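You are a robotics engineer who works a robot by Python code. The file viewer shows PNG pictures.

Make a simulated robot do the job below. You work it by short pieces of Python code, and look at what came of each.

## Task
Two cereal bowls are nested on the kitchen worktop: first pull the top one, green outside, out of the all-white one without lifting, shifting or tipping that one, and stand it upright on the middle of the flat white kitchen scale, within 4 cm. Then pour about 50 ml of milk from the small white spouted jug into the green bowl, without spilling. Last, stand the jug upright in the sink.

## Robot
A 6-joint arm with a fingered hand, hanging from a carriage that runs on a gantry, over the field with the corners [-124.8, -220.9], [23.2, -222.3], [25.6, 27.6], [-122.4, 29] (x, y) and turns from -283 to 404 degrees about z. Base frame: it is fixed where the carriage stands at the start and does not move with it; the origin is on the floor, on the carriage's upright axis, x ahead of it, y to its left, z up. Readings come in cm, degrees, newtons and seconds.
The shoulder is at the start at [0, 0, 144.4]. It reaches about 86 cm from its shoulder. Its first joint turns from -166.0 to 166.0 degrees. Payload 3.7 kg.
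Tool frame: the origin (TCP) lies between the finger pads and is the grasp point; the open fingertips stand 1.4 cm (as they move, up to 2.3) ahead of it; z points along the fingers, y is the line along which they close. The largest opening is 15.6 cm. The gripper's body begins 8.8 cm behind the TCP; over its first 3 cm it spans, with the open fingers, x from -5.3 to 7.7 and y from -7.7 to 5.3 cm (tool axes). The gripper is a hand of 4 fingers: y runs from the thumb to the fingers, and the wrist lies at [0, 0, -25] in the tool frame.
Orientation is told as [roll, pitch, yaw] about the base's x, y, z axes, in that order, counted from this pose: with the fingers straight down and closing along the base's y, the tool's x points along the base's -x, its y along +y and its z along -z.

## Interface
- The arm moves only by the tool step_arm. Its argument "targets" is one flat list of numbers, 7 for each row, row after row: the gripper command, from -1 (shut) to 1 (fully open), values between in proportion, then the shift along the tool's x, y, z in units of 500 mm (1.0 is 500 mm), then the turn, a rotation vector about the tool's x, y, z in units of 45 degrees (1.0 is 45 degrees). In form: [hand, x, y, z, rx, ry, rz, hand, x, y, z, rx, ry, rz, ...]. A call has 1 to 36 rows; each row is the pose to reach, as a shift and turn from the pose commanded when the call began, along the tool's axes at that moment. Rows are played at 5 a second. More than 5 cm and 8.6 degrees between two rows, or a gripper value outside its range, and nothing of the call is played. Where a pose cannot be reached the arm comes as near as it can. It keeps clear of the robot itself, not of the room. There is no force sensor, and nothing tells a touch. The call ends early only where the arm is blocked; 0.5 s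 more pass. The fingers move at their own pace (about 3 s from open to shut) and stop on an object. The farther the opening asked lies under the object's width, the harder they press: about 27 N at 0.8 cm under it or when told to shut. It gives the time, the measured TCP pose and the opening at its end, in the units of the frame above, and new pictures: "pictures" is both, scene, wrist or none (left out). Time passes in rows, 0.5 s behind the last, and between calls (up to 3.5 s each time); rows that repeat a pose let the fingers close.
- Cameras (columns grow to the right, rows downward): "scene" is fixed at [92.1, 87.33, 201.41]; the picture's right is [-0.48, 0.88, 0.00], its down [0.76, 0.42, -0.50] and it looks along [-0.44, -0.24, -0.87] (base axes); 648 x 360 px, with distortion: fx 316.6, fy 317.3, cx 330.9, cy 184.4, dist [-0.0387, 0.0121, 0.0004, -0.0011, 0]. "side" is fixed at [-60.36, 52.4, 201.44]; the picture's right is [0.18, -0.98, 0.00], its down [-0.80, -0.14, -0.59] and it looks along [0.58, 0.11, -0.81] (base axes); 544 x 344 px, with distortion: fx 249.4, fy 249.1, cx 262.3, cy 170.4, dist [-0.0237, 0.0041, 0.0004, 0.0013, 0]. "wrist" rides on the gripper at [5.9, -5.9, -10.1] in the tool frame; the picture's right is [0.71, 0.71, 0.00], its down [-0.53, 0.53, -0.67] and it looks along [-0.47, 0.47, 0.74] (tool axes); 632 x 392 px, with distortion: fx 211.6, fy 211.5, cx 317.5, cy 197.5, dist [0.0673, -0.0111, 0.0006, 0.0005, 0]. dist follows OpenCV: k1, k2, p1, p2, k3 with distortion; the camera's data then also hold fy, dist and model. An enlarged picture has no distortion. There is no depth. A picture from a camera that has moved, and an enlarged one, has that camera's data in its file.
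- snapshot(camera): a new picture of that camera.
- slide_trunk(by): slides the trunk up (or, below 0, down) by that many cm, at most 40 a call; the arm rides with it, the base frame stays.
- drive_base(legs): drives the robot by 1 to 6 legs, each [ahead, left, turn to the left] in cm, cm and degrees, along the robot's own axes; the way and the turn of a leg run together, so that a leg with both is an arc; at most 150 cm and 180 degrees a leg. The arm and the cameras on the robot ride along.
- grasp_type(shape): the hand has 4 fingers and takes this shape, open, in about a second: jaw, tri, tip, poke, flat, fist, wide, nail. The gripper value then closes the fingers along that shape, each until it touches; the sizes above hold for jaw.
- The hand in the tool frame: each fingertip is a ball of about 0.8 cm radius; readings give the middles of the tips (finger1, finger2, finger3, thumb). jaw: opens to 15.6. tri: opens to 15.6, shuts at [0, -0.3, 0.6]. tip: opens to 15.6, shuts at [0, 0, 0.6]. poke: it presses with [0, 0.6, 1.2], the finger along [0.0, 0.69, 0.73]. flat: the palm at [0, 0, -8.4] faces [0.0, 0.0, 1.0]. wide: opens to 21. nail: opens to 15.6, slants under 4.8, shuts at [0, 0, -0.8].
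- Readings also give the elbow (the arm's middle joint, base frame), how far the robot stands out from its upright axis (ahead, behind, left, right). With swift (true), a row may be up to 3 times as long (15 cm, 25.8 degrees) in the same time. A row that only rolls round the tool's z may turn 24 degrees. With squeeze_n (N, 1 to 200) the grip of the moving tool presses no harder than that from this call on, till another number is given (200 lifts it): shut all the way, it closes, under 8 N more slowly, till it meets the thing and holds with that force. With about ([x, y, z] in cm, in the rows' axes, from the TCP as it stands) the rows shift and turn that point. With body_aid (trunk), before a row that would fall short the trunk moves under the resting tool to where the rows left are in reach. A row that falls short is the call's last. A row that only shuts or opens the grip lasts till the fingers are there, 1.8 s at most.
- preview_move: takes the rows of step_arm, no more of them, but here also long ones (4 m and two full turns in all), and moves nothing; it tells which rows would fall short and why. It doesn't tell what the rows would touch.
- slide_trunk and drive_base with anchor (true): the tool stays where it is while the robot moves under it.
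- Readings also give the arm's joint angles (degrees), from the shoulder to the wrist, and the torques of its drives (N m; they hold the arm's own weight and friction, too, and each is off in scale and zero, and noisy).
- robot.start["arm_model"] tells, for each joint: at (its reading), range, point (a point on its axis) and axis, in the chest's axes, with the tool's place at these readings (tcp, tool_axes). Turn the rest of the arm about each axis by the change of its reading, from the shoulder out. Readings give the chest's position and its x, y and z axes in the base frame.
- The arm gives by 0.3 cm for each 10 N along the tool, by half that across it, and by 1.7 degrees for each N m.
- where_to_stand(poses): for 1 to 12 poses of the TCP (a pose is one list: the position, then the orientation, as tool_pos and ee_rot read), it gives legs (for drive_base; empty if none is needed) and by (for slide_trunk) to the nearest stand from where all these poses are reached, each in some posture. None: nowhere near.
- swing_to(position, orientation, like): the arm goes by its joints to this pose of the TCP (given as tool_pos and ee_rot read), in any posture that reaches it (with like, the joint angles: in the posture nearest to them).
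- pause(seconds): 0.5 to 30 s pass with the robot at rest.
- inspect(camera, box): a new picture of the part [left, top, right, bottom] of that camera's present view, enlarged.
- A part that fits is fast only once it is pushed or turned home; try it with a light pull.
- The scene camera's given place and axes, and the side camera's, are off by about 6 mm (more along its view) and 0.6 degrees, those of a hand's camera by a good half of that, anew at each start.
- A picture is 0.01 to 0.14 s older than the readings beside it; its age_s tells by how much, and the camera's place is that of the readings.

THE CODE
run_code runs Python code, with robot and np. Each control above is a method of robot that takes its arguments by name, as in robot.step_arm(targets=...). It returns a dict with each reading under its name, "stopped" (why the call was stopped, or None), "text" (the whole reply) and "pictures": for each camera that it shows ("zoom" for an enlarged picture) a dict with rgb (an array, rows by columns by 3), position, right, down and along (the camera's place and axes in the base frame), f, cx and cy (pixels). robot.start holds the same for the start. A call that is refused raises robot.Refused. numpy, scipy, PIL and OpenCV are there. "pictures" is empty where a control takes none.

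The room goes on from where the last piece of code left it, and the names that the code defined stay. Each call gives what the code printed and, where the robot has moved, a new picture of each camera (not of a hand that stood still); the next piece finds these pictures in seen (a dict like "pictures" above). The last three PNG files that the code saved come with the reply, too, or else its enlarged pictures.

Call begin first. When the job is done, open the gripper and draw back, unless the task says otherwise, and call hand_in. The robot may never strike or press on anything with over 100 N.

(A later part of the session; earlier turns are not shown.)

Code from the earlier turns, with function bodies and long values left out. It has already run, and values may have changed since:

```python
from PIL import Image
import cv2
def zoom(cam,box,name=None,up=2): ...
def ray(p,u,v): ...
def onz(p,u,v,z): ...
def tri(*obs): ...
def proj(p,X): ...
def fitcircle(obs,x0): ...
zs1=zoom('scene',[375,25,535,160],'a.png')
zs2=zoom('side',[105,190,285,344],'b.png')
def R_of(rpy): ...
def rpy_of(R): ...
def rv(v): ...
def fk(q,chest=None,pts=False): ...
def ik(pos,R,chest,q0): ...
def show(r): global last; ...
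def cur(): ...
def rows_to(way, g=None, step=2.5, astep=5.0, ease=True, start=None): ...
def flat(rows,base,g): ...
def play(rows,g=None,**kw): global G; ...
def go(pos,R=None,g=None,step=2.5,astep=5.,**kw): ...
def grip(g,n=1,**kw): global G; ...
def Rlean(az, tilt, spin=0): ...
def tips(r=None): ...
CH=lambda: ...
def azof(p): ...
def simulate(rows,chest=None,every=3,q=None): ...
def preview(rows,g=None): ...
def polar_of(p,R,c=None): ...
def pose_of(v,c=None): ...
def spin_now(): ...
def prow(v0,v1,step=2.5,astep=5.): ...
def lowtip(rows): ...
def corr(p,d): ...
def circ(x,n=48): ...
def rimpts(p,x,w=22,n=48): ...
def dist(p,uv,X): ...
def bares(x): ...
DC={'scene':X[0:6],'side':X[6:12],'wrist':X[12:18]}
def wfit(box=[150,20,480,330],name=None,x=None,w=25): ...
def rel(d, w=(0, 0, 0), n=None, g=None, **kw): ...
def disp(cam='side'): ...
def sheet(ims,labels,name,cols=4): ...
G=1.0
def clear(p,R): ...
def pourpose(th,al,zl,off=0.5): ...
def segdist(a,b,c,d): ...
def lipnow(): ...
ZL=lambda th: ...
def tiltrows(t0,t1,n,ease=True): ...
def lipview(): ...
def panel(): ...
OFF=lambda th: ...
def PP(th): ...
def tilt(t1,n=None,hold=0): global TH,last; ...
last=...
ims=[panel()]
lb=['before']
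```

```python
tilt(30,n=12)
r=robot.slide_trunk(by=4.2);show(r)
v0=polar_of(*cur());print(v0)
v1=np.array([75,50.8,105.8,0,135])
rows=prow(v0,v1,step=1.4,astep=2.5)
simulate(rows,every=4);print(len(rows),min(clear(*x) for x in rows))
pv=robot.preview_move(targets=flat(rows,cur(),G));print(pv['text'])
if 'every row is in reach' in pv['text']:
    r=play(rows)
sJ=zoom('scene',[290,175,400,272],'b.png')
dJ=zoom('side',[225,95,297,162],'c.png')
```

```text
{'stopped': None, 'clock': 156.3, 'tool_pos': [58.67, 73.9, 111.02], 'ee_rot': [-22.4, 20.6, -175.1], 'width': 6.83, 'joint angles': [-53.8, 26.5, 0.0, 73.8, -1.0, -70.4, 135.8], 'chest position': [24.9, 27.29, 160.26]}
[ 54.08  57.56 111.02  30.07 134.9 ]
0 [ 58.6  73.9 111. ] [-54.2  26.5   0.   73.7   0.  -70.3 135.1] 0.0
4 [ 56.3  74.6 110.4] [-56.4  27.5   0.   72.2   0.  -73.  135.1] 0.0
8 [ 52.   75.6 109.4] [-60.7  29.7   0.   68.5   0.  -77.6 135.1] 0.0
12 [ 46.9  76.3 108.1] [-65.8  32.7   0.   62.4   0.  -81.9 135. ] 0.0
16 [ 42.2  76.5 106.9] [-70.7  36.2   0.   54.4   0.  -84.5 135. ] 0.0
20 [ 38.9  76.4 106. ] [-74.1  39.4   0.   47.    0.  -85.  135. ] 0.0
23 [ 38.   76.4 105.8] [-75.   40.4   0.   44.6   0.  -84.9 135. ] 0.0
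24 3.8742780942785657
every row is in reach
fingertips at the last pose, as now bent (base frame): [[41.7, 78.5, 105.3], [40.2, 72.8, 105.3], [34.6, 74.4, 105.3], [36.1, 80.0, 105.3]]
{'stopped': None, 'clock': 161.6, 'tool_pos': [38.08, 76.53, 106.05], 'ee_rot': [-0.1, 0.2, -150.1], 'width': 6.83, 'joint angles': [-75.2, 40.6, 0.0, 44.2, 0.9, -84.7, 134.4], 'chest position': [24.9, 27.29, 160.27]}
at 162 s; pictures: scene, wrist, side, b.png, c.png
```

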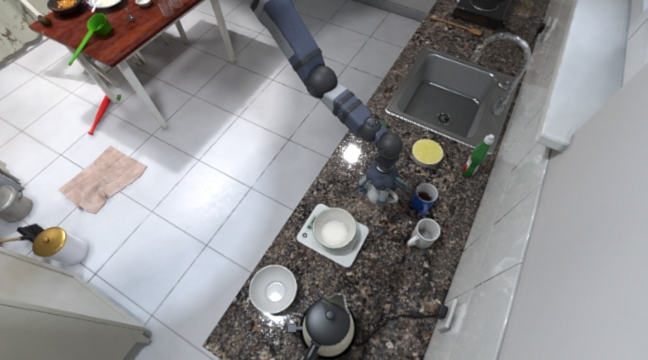

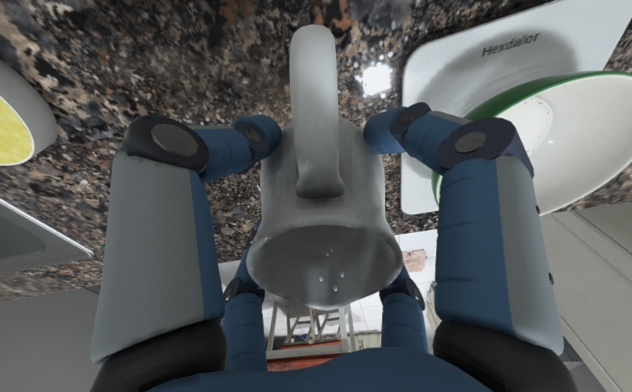

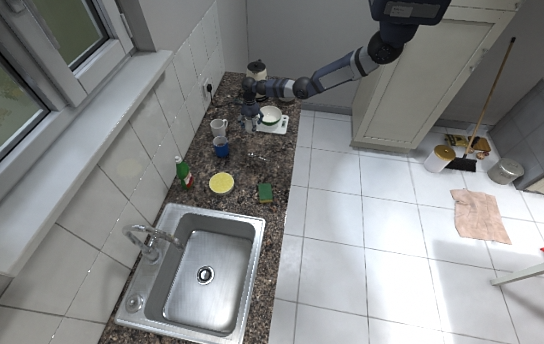

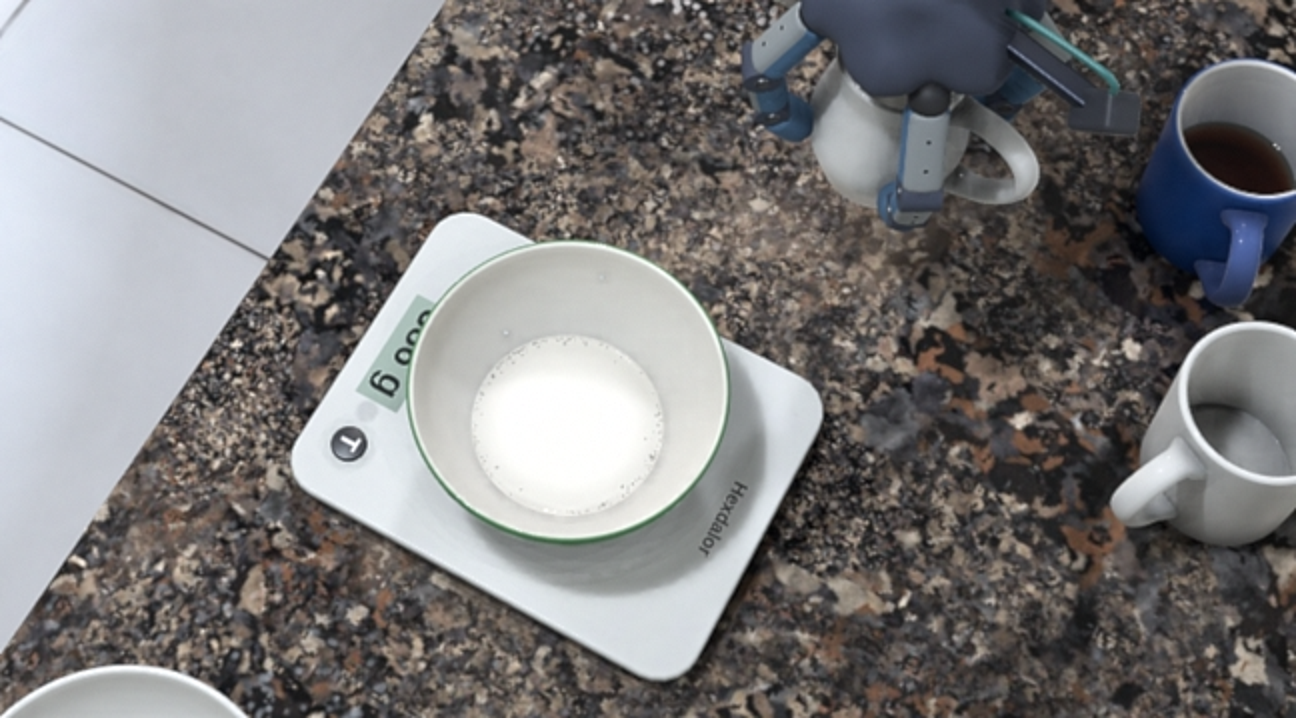

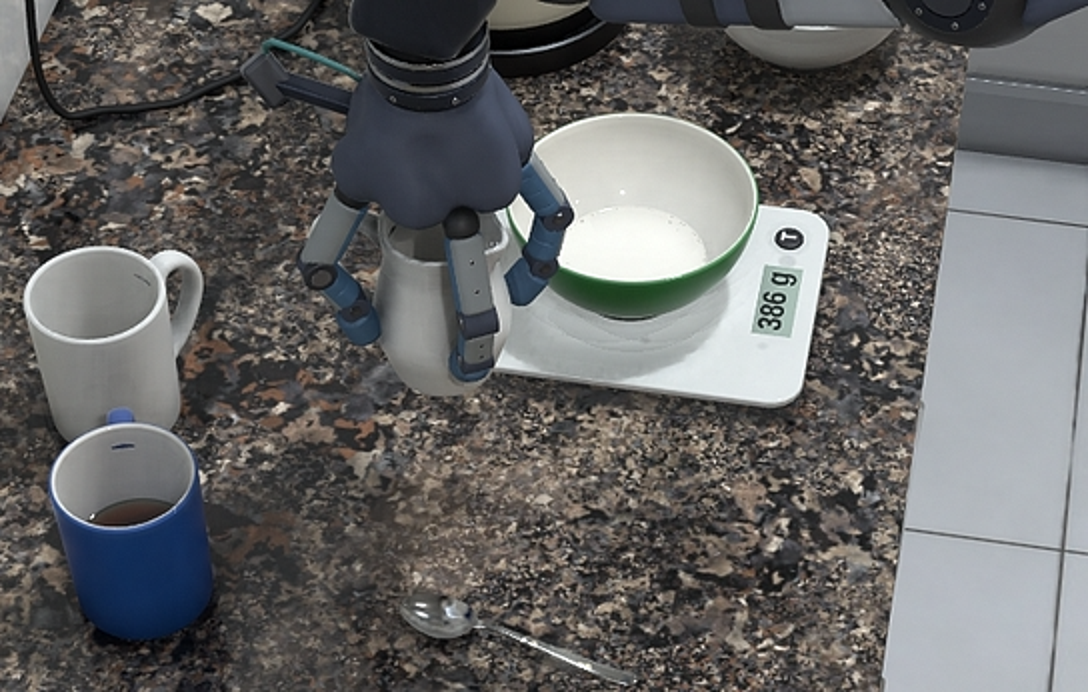

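```python
r=robot.drive_base(legs=[[-45,-0.2,0]]);show(r)
wS0=zoom('wrist',[0,0,632,392])
r=robot.drive_base(legs=[[-19.3,0,0]]);show(r);print(r['text'])
wS1=zoom('wrist',[0,0,632,392],'a.png')
sS=zoom('scene',[375,15,535,150],'b.png')
dS=zoom('side',[105,170,285,344],'c.png')
```

```text
{'stopped': None, 'clock': 164.3, 'tool_pos': [-7.62, 76.39, 105.71], 'ee_rot': [-0.1, 0.2, -150.2], 'width': 6.83, 'joint angles': [-75.2, 40.6, 0.0, 44.2, 1.2, -84.7, 134.1], 'chest position': [-20.59, 27.13, 160.3]}
{'stopped': None, 'clock': 166.0, 'tool_pos': [-26.54, 76.28, 105.87], 'ee_rot': [-0.1, 0.2, -150.2], 'width': 6.82, 'joint angles': [-75.2, 40.6, 0.0, 44.2, 1.0, -84.7, 134.3], 'chest position': [-39.79, 27.2, 160.21]}
clock: 166.0
tool_pos: [-26.54, 76.28, 105.87]
ee_rot: [-0.1, 0.2, -150.2]
width: 6.82
shape: jaw
fingertips: [[4.21, -0.04, 0.59], [0.03, 4.18, 0.65], [-4.11, 0.05, 0.6], [-0.04, -4.13, 0.58]]
joint angles: [-75.2, 40.6, 0.0, 44.2, 1.0, -84.7, 134.3]
joint torques: [0.47, 24.67, 0.41, 5.97, 0.0, -0.07, -0.11]
elbow: [-33.38, 50.89, 136.56]
trunk travel left (down, up): [-66.9, 1.0]
robot x, y, heading: [-39.81, 27.03, -0.2]
stands out: [26.7, 9.4, 60.1, 9.4]
chest position: [-39.79, 27.2, 160.21]
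chest axes: [[1.0, -0.0015, 0.0], [0.0015, 1.0, -0.0002], [0.0, 0.0002, 1.0]]
at 166 s; pictures: scene, wrist, side, a.png, b.png, c.png
```

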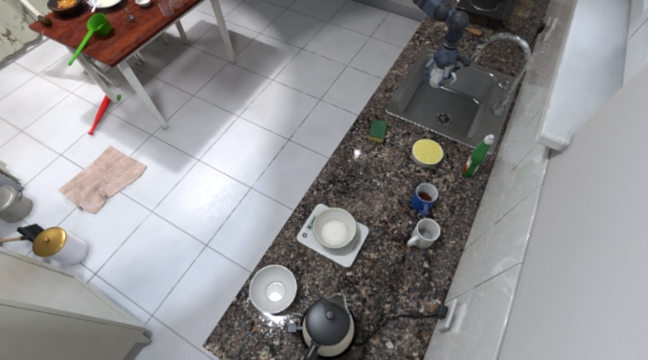

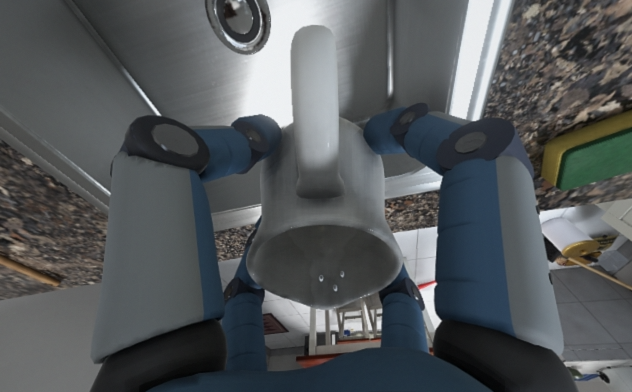

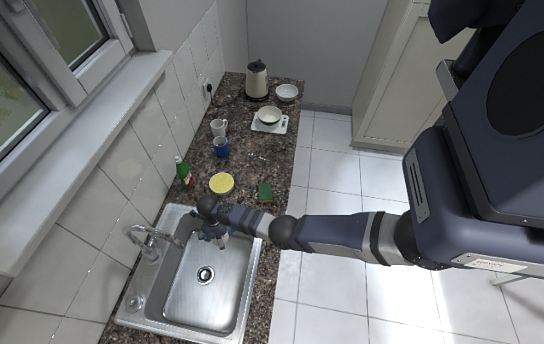

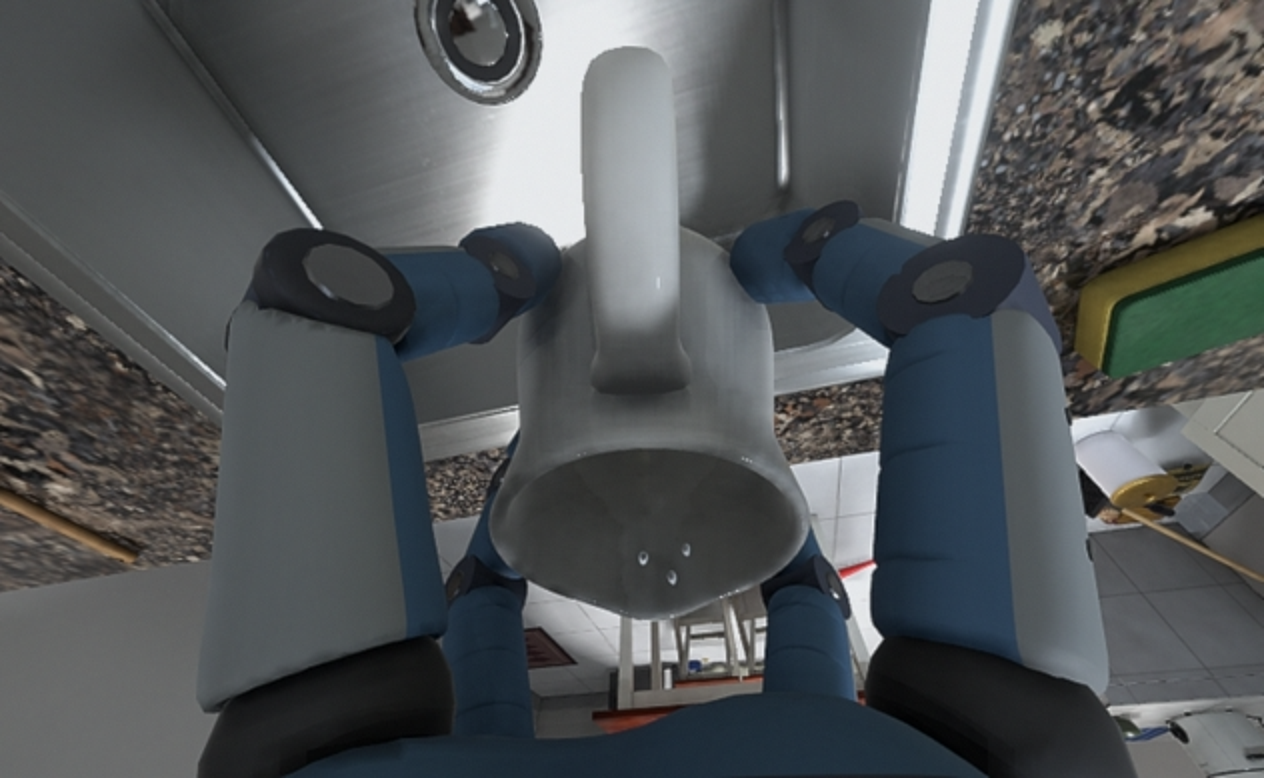

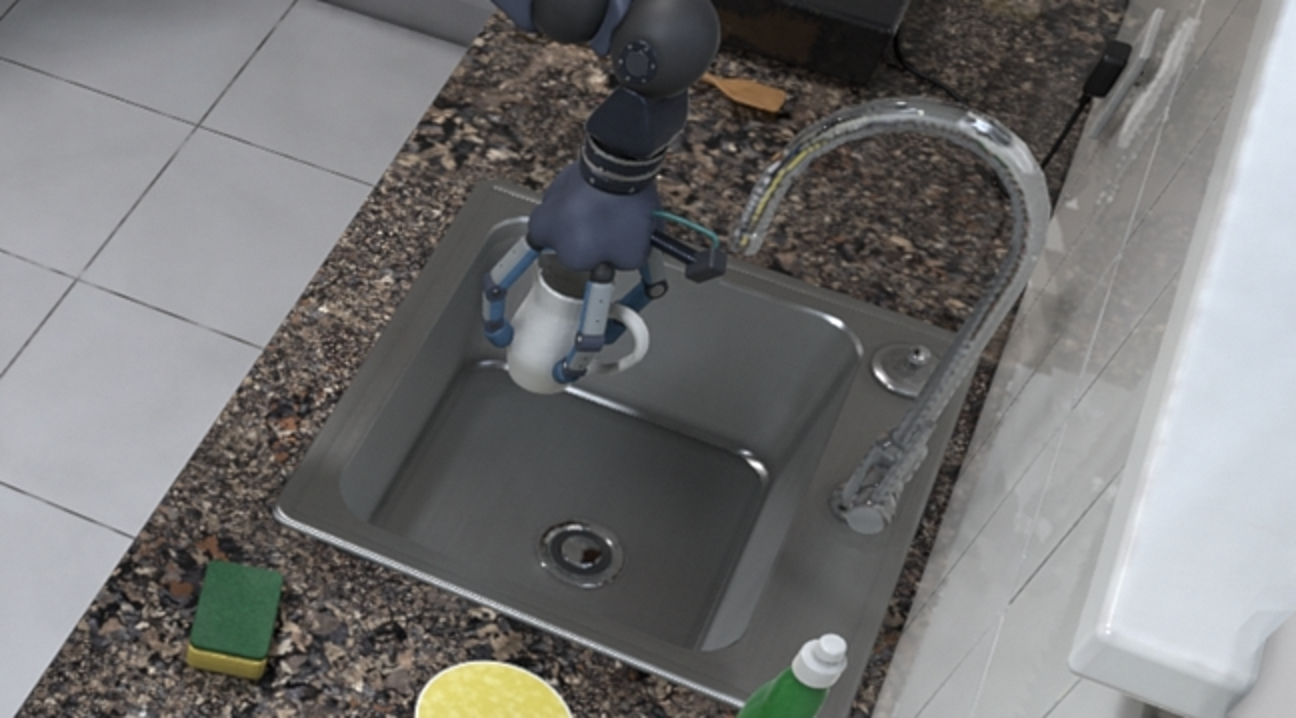

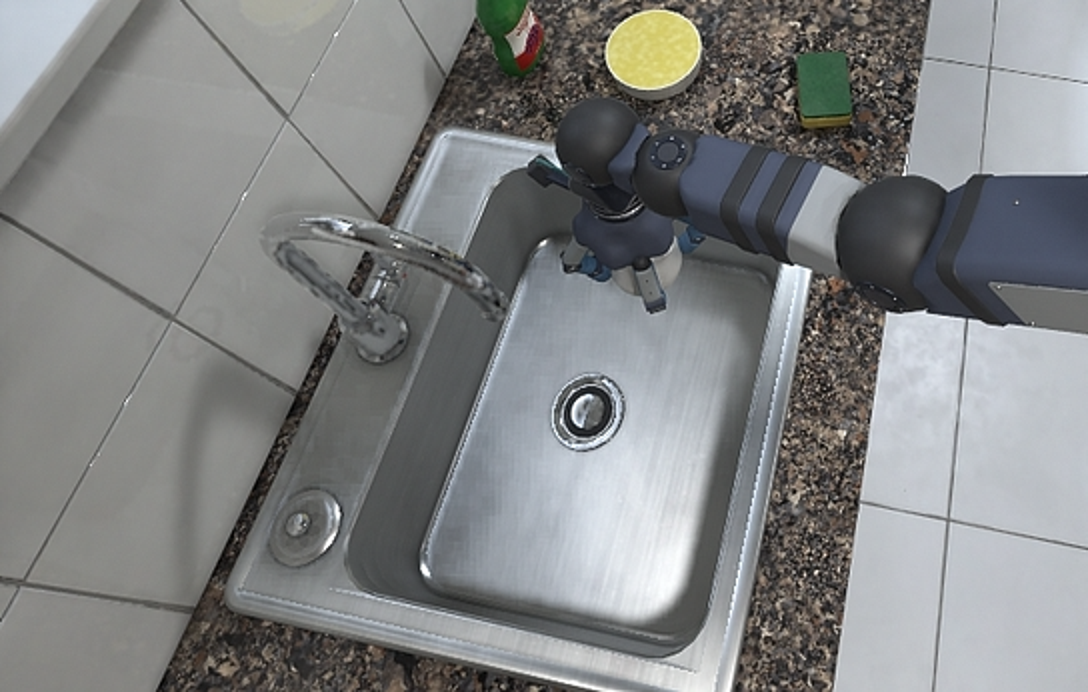

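```python
o=[(corr(zs1,DC['scene']),[(538,497),(625,503),(580,467),(585,536)]),(corr(zs2,DC['side']),[(551,378),(637,374),(597,331),(590,421)]),(corr(wS1,DC['wrist']),[(415,10),(542,40),(490,105),(440,75),(525,85)])]
print(fitcircle(o,[-36,85.4,74.8,4.5]))
r=robot.slide_trunk(by=-12);show(r)
r=robot.slide_trunk(by=-9);show(r);print(r['elbow'],r['joint torques'])
wS2=zoom('wrist',[0,0,632,392],'a.png')
sS=zoom('scene',[390,45,500,145],'b.png')
dS=zoom('side',[170,205,270,300],'c.png')
```

```text
(array([-35.82,  85.61,  74.24,   4.53]), array([-0.14, -0.25,  0.05,  0.08, -0.01,  0.34,  0.27,  0.03,  0.06, -0.15,  0.02,  0.05, -0.36]))
{'stopped': None, 'clock': 168.0, 'tool_pos': [-26.48, 76.3, 93.88], 'ee_rot': [-0.1, 0.2, -150.2], 'width': 6.82, 'joint angles': [-75.2, 40.6, 0.0, 44.3, 0.9, -84.7, 134.3], 'chest position': [-39.75, 27.19, 148.4]}
{'stopped': None, 'clock': 169.7, 'tool_pos': [-26.51, 76.28, 84.8], 'ee_rot': [-0.1, 0.2, -150.2], 'width': 6.82, 'joint angles': [-75.1, 40.6, 0.0, 44.4, 0.8, -84.8, 134.5], 'chest position': [-39.89, 27.13, 139.33]}
[-33.32, 51.44, 115.65] [0.26, 24.46, 0.38, 5.98, 0.0, 0.08, -0.09]
at 170 s; pictures: scene, wrist, side, a.png, b.png, c.png
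```

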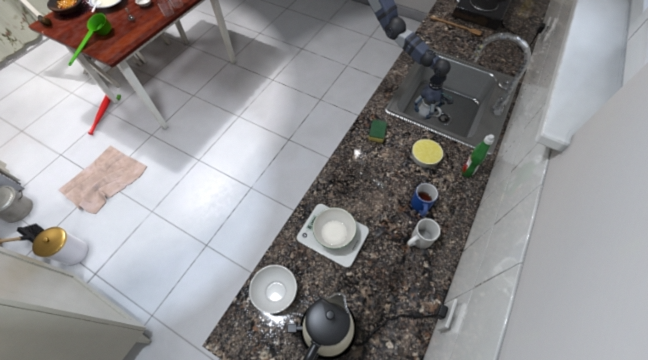

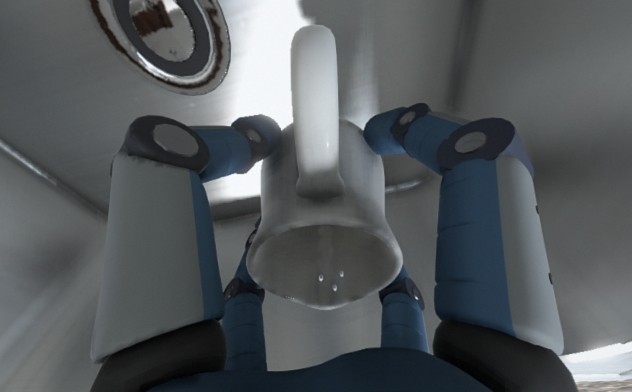

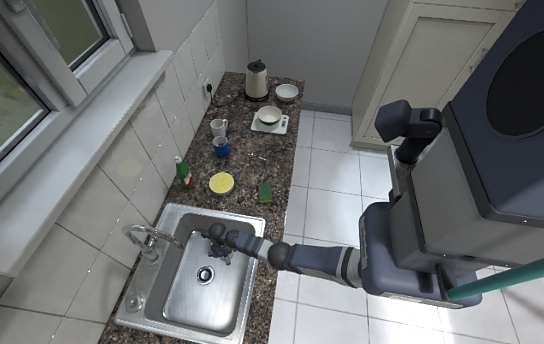

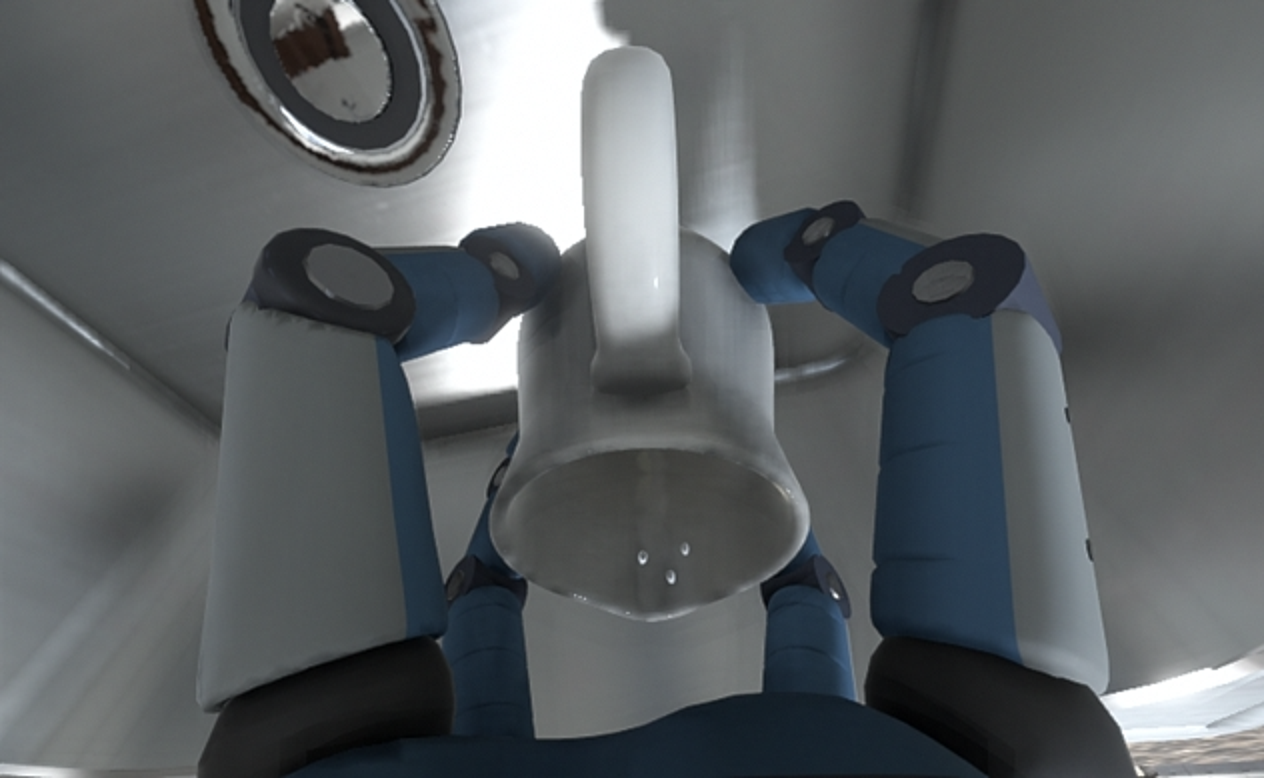

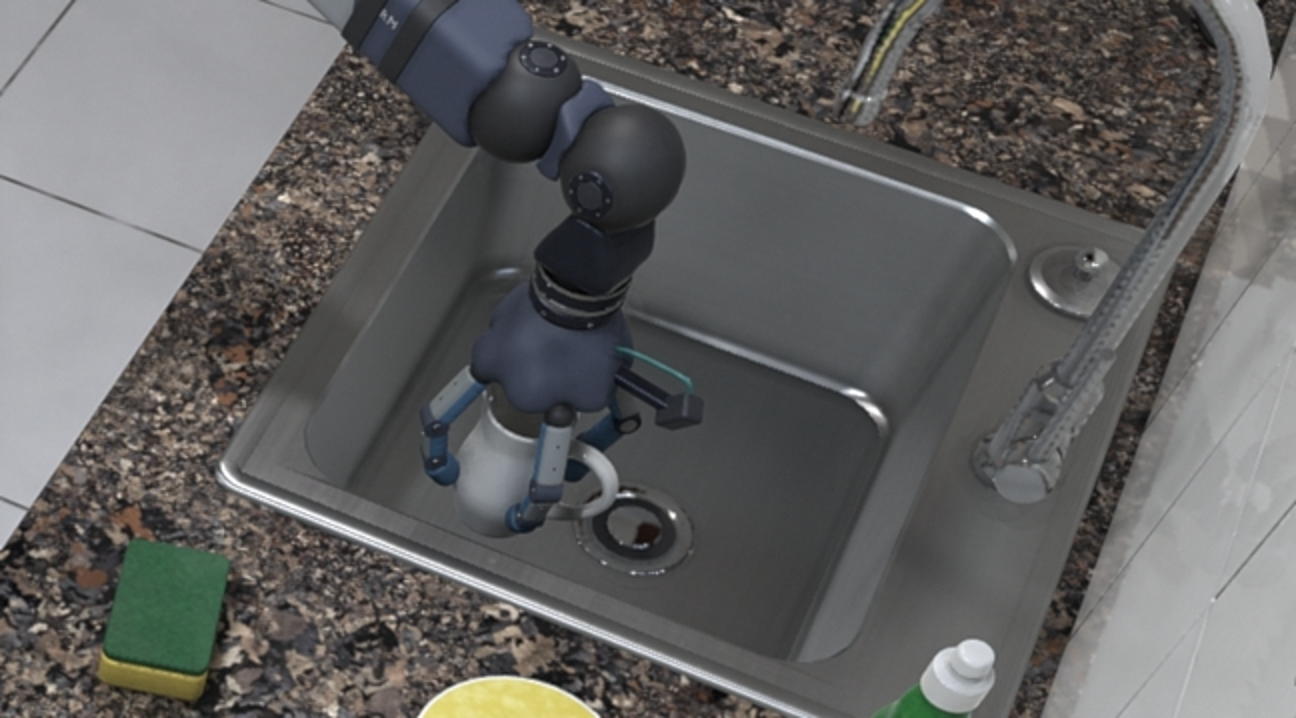

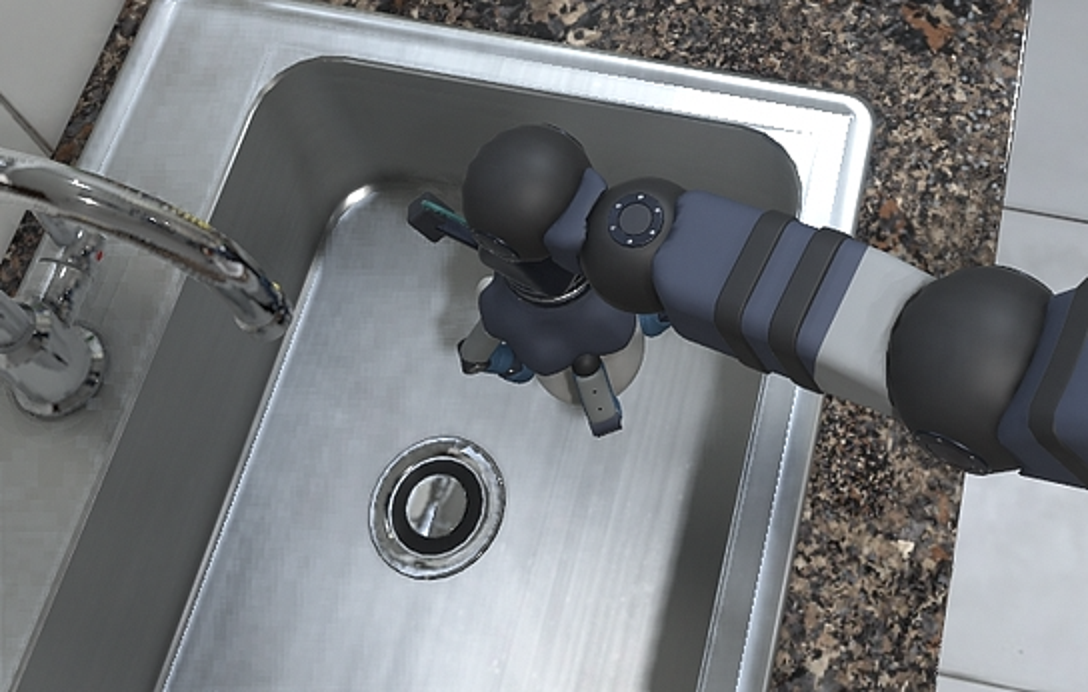

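```python
o.append((corr(wS2,DC['wrist']),[(193,5),(225,85),(290,155),(380,187),(440,160),(462,90),(440,5)]))
print(fitcircle(o,[-36,85.4,74.8,4.5])); print(fitcircle(o[2:],[-36,85.4,74.8,4.5]))
r=robot.slide_trunk(by=-3.6);show(r)
def down(d):
    global last
    p,R=cur();rows=[(p+[0,0,-d*s],R) for s in (.5,1,1)]
    last=robot.step_arm(targets=flat(rows,(p,R),G));return last
log=[]
for i in range(12):
    r=down(0.25);tq=r['joint torques'];log.append([r['tool_pos'][2],tq[1],tq[3]])
    print(i,r['tool_pos'],r['ee_rot'],tq,r['stopped'])
    if r['stopped']: break
    if i>=2:
        b=np.median(np.array(log)[:i],0)
        if b[1]-tq[1]>1.0 and b[2]-tq[3]>0.45: print('touch');break
wS3=zoom('wrist',[0,0,632,392],'a.png')
dS=zoom('side',[190,225,250,290],'c.png')
```

```text
(array([-35.82,  85.6 ,  74.26,   4.54]), array([-0.15, -0.25,  0.02,  0.09, -0.01,  0.32,  0.26,  0.03,  0.05, -0.17, -0.  ,  0.03, -0.38, -0.08,  0.07,  0.11, -0.01, -0.02,  0.05,  0.04]))
(array([-35.94,  85.65,  74.1 ,   4.55]), array([-0.03, -0.07,  0.02, -0.02, -0.3 , -0.11,  0.06,  0.13,  0.05,  0.06,  0.12,  0.1 ]))
{'stopped': None, 'clock': 170.7, 'tool_pos': [-26.55, 76.42, 81.26], 'ee_rot': [-0.1, 0.2, -150.2], 'width': 6.82, 'joint angles': [-75.1, 40.7, 0.0, 43.7, 0.8, -84.3, 134.4], 'chest position': [-39.73, 27.15, 135.79]}
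0 [-26.55, 76.26, 80.99] [-0.1, 0.2, -150.2] [0.11, 24.5, 0.46, 5.96, 0.05, -0.06, -0.11] None
1 [-26.54, 76.36, 80.63] [-0.1, 0.2, -150.2] [0.12, 24.05, 0.31, 6.41, 0.03, -0.1, -0.08] None
2 [-26.45, 76.38, 80.55] [-0.1, 0.2, -150.2] [0.08, 23.51, 0.2, 6.49, 0.12, -0.13, -0.14] None
3 [-26.36, 76.4, 80.22] [-0.1, 0.2, -150.2] [0.31, 24.51, 0.27, 5.99, 0.01, -0.1, -0.14] None
4 [-26.47, 76.36, 79.89] [-0.2, 0.3, -150.2] [0.23, 23.83, 0.14, 5.95, 0.13, -0.1, -0.13] None
5 [-26.53, 76.25, 79.84] [-0.1, 0.2, -150.2] [-0.13, 23.5, 0.22, 6.27, 0.11, -0.04, -0.18] None
6 [-26.56, 76.43, 79.62] [-0.1, 0.2, -150.2] [0.35, 23.69, 0.42, 6.21, 0.11, -0.09, -0.14] None
7 [-26.53, 76.41, 79.37] [-0.1, 0.2, -150.2] [0.15, 24.34, 0.14, 5.84, 0.02, 0.05, -0.1] None
8 [-26.43, 76.3, 78.95] [-0.1, 0.2, -150.2] [0.27, 24.55, 0.15, 6.16, 0.02, -0.05, -0.11] None
9 [-26.52, 76.36, 78.82] [-0.1, 0.2, -150.2] [0.28, 23.43, 0.26, 5.82, 0.02, -0.1, -0.08] None
10 [-26.49, 76.39, 78.78] [-0.2, 0.1, -150.2] [0.6, 22.0, 0.27, 4.94, 0.01, 0.24, -0.08] None
touch
at 180 s; pictures: scene, wrist, side, a.png, c.png
```

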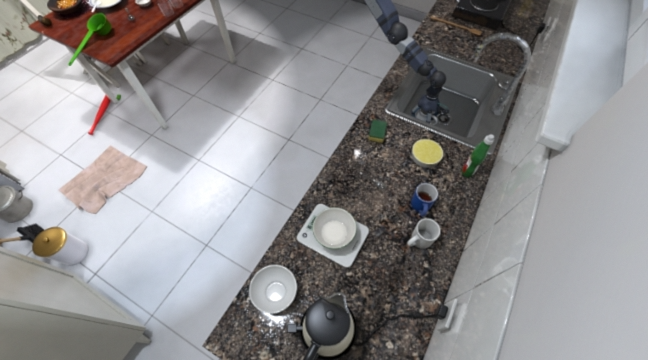

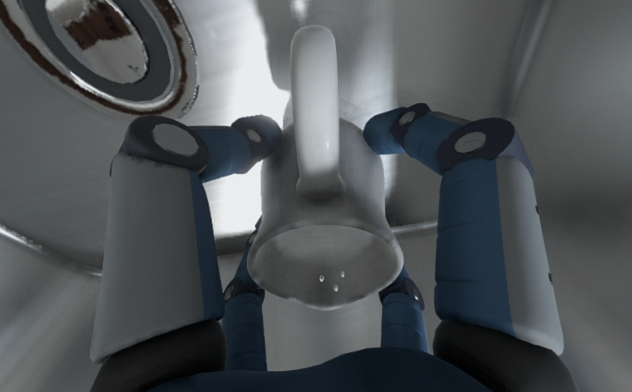

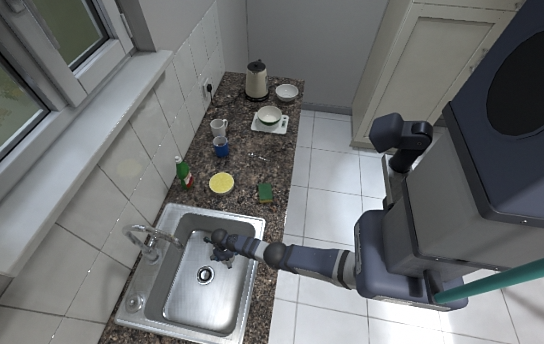

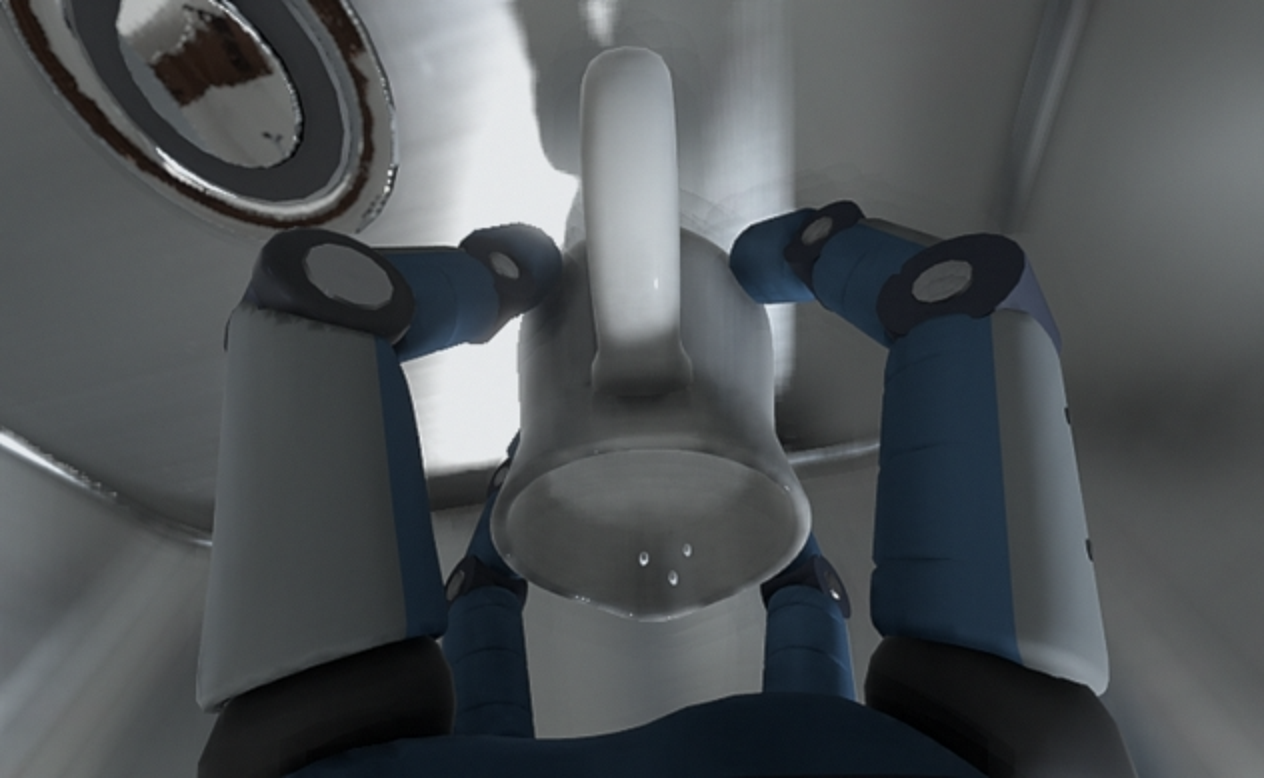

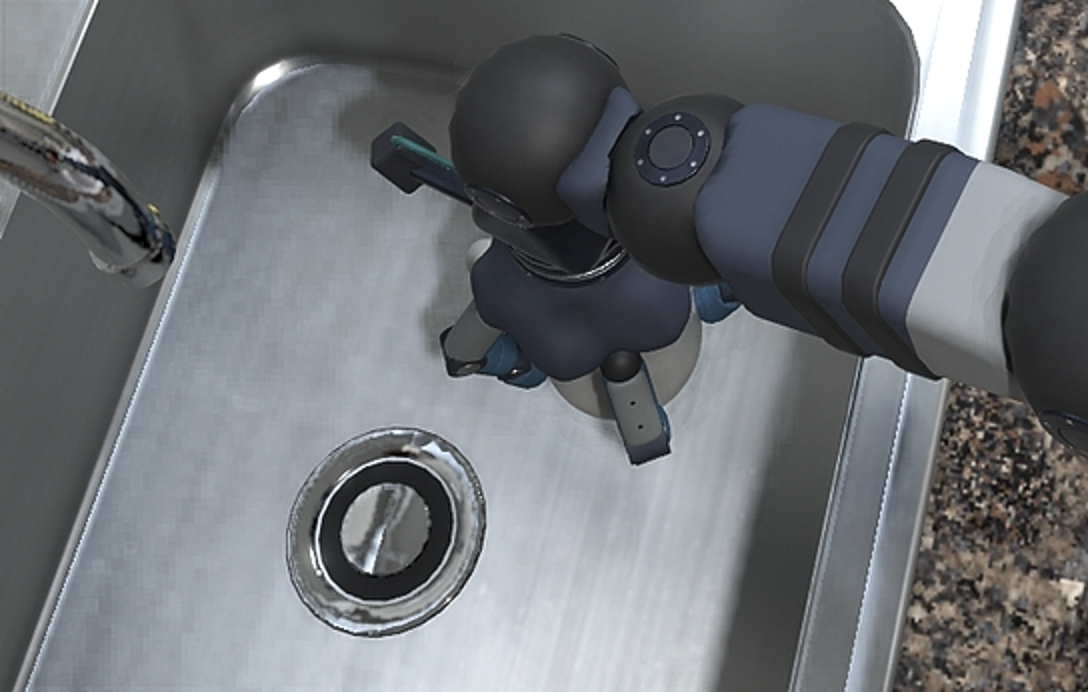

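```python
r=grip(0.42,n=3)
r=robot.pause(seconds=0.8);show(r)
wS3=zoom('wrist',[0,0,632,392],'a.png')
print(r['joint torques'])
```

```text
{'stopped': None, 'clock': 182.5, 'tool_pos': [-26.56, 76.48, 78.5], 'ee_rot': [-0.1, 0.3, -150.2], 'width': 10.81, 'joint angles': [-75.0, 44.7, 0.0, 29.5, 0.3, -74.0, 134.8], 'chest position': [-39.73, 27.16, 135.8]}
[[6.34, 0.12, 0.6], [-0.08, 6.32, 0.57], [-6.29, -0.02, 0.63], [-0.01, -6.25, 0.6]]
{'stopped': None, 'clock': 183.3, 'tool_pos': [-26.56, 76.49, 78.51], 'ee_rot': [-0.1, 0.3, -150.2], 'width': 10.81, 'joint angles': [-75.0, 44.7, 0.0, 29.5, 0.3, -74.0, 134.8], 'chest position': [-39.73, 27.16, 135.8]}
[0.25, 22.77, 0.2, 5.08, 0.08, -0.02, -0.11]
at 183 s; pictures: scene, wrist, side, a.png
```

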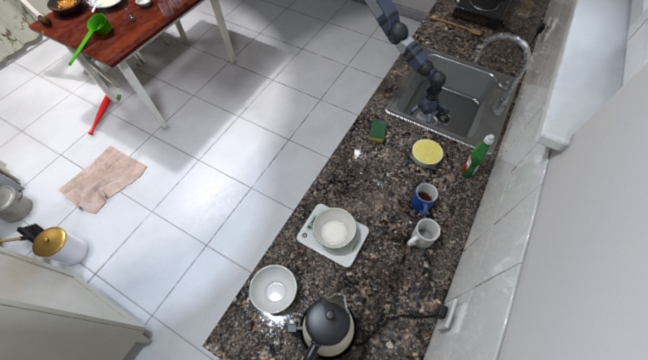

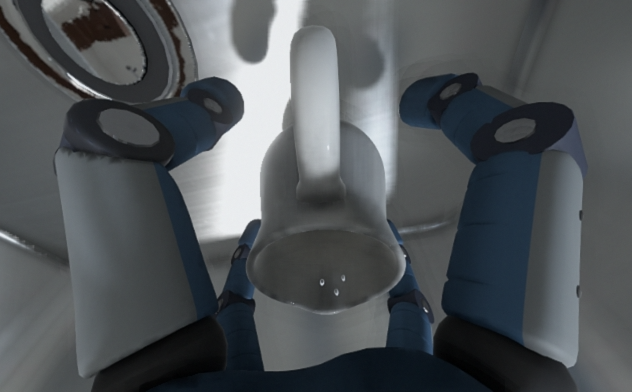

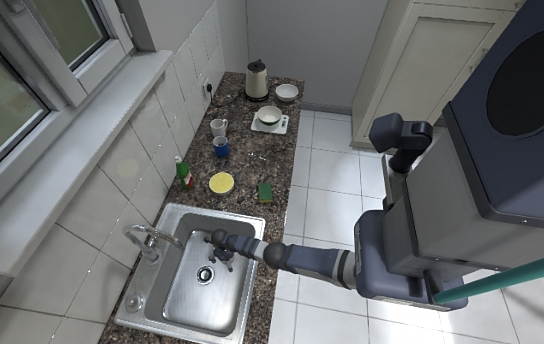

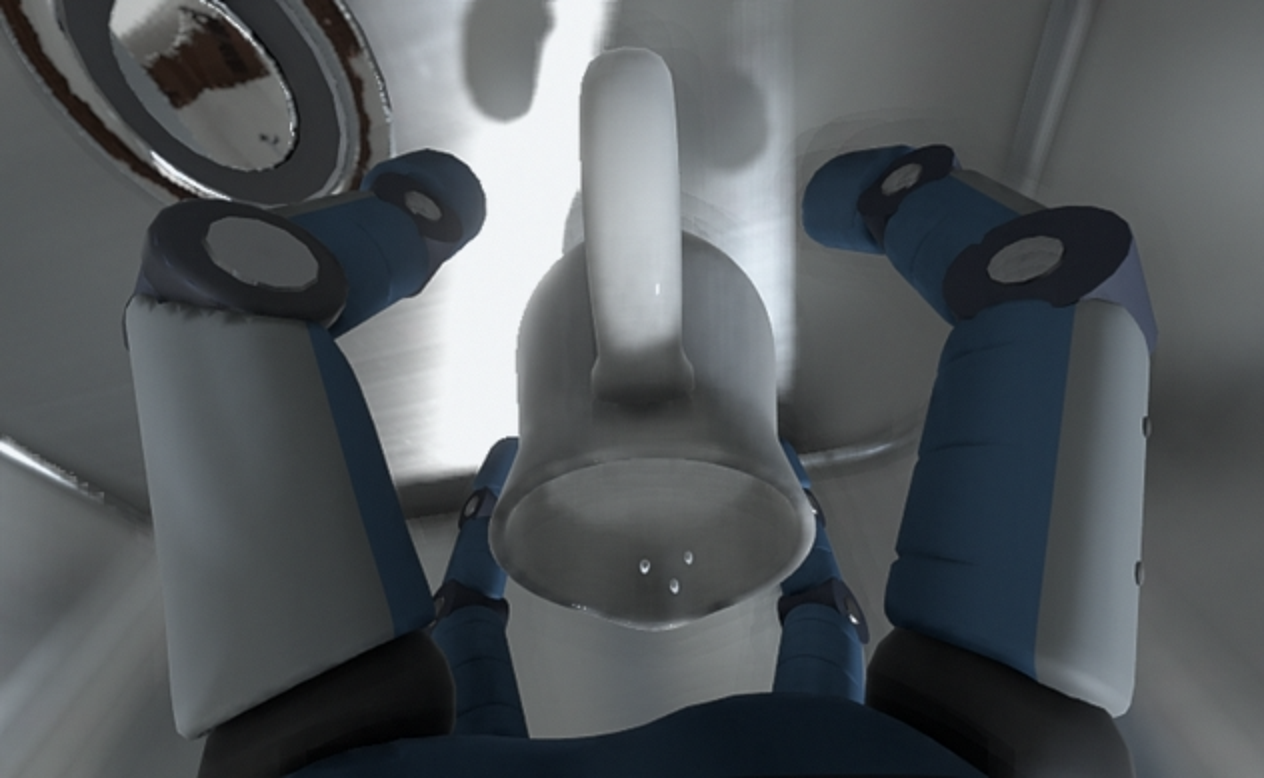

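```python
r=robot.slide_trunk(by=12);show(r)
wS4=zoom('wrist',[170,0,470,260],'w.png')
r=robot.slide_trunk(by=12.5);show(r)
r=grip(1.0,n=1)
r=robot.drive_base(legs=[[0,-38,0]]);show(r)
r=robot.pause(seconds=2);show(r)
e1=zoom('scene',[390,45,500,145],None)
e2=zoom('side',[170,205,270,300],None)
a=cv2.resize(e1['rgb'],(648,359));b=cv2.resize(e2['rgb'],(564,359));c_=cv2.resize(wS4['rgb'],(583,359))
Image.fromarray(np.vstack([np.hstack([a,b]),np.hstack([c_,np.full((359,629,3),255,'u1')])])).save('a.png')
e3=zoom('side',[200,50,320,170],'b.png')
e4=zoom('scene',[230,175,450,350],'c.png')
```

```text
{'stopped': None, 'clock': 185.3, 'tool_pos': [-26.41, 76.49, 90.54], 'ee_rot': [-0.1, 0.3, -150.2], 'width': 10.81, 'joint angles': [-75.0, 44.5, 0.0, 30.3, 0.4, -74.6, 134.7], 'chest position': [-39.98, 27.17, 147.67]}
{'stopped': None, 'clock': 187.4, 'tool_pos': [-26.47, 76.43, 102.98], 'ee_rot': [-0.2, 0.3, -150.2], 'width': 10.81, 'joint angles': [-75.0, 44.4, 0.0, 30.2, 0.3, -74.5, 134.8], 'chest position': [-39.84, 27.1, 160.29]}
{'stopped': None, 'clock': 188.8, 'tool_pos': [-26.46, 76.43, 103.01], 'ee_rot': [-0.1, 0.3, -150.2], 'width': 15.57, 'joint angles': [-75.0, 44.4, 0.0, 30.3, 0.3, -74.6, 134.8], 'chest position': [-39.84, 27.1, 160.29]}
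[[8.57, 0.04, 0.64], [0.02, 8.55, 0.59], [-8.58, -0.03, 0.59], [0.03, -8.61, 0.61]]
{'stopped': None, 'clock': 191.4, 'tool_pos': [-26.47, 37.88, 103.1], 'ee_rot': [-0.1, 0.2, -150.4], 'width': 15.57, 'joint angles': [-75.0, 44.4, 0.0, 30.4, 0.3, -74.6, 134.8], 'chest position': [-39.97, -11.52, 160.18]}
{'stopped': None, 'clock': 193.4, 'tool_pos': [-26.54, 37.79, 103.12], 'ee_rot': [0.0, 0.2, -150.4], 'width': 15.57, 'joint angles': [-75.0, 44.4, 0.0, 30.3, 0.3, -74.6, 134.8], 'chest position': [-39.97, -11.57, 160.18]}
at 193 s; pictures: scene, wrist, side, a.png, b.png, c.png
```

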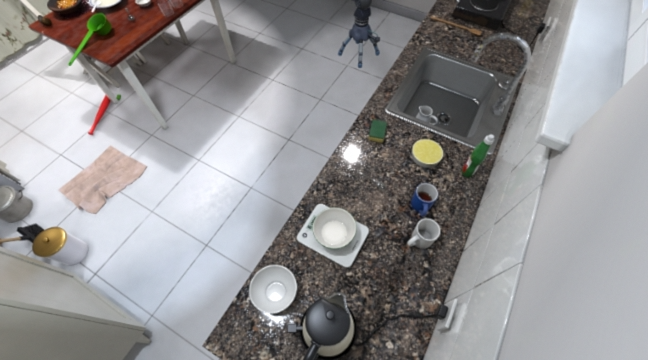

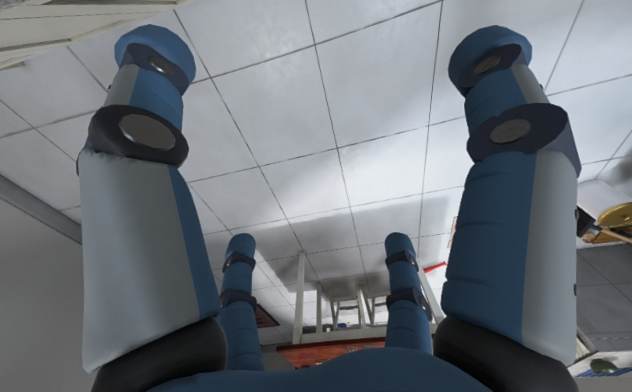

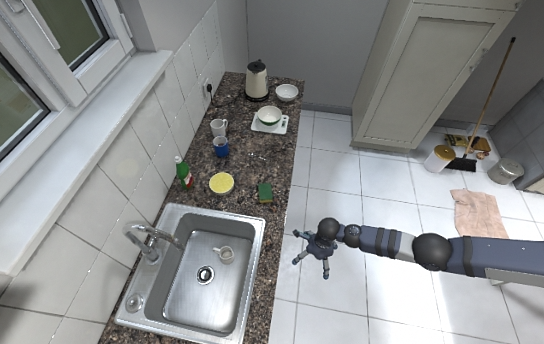

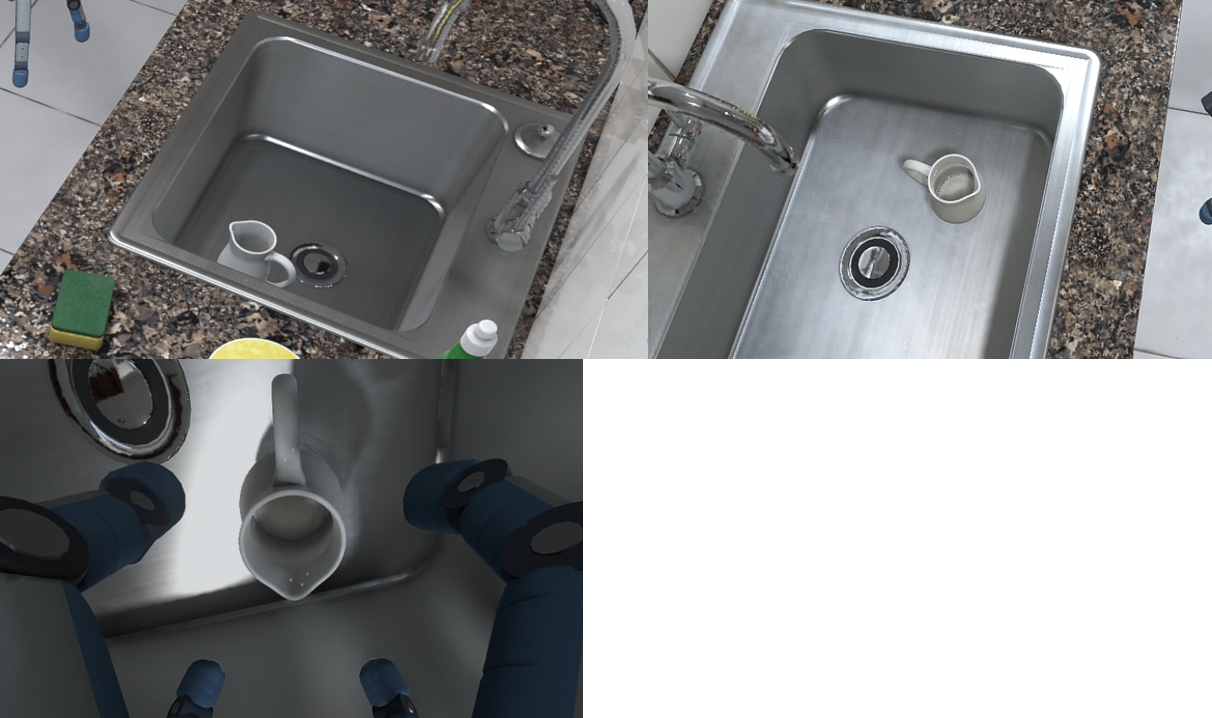

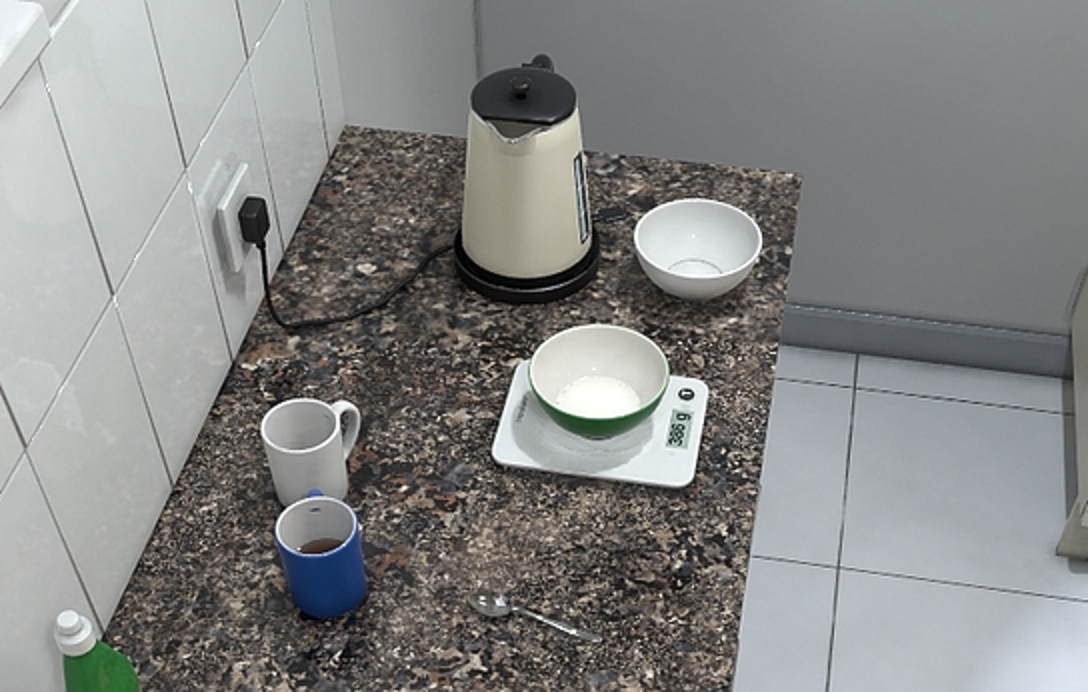

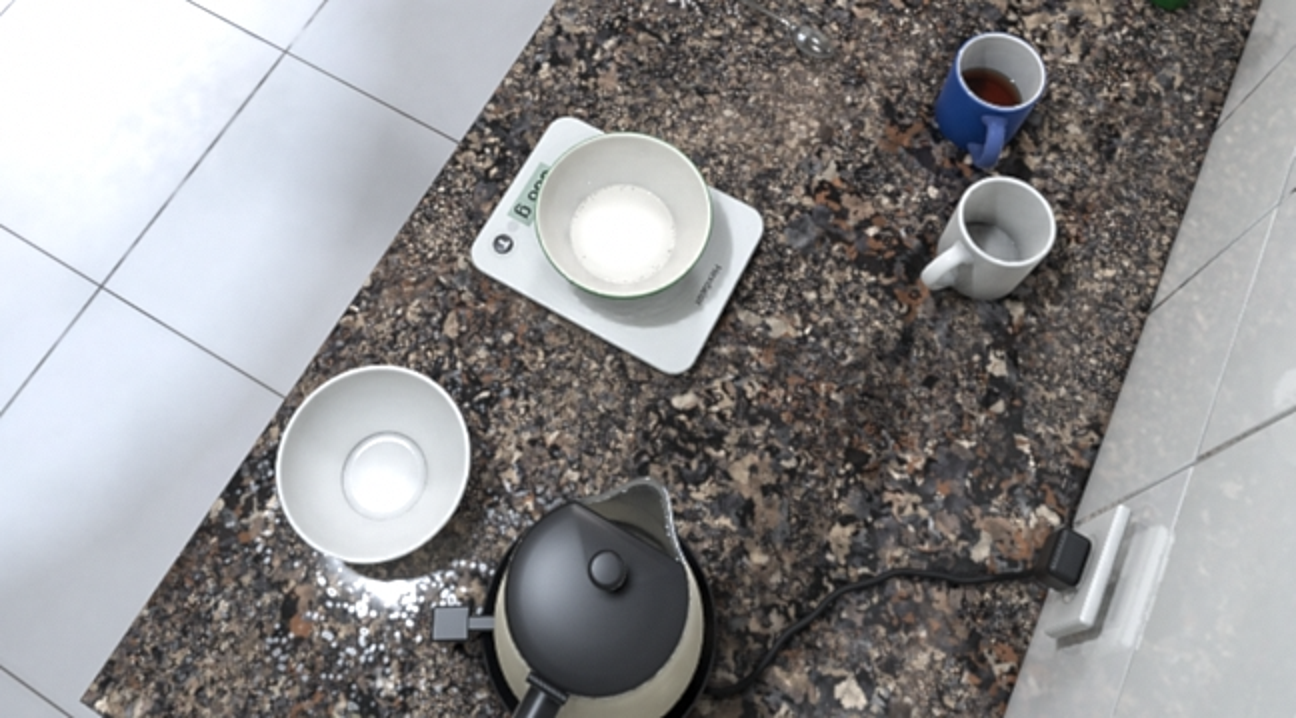

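Request:
hand_in()

```text
Handed in.
```

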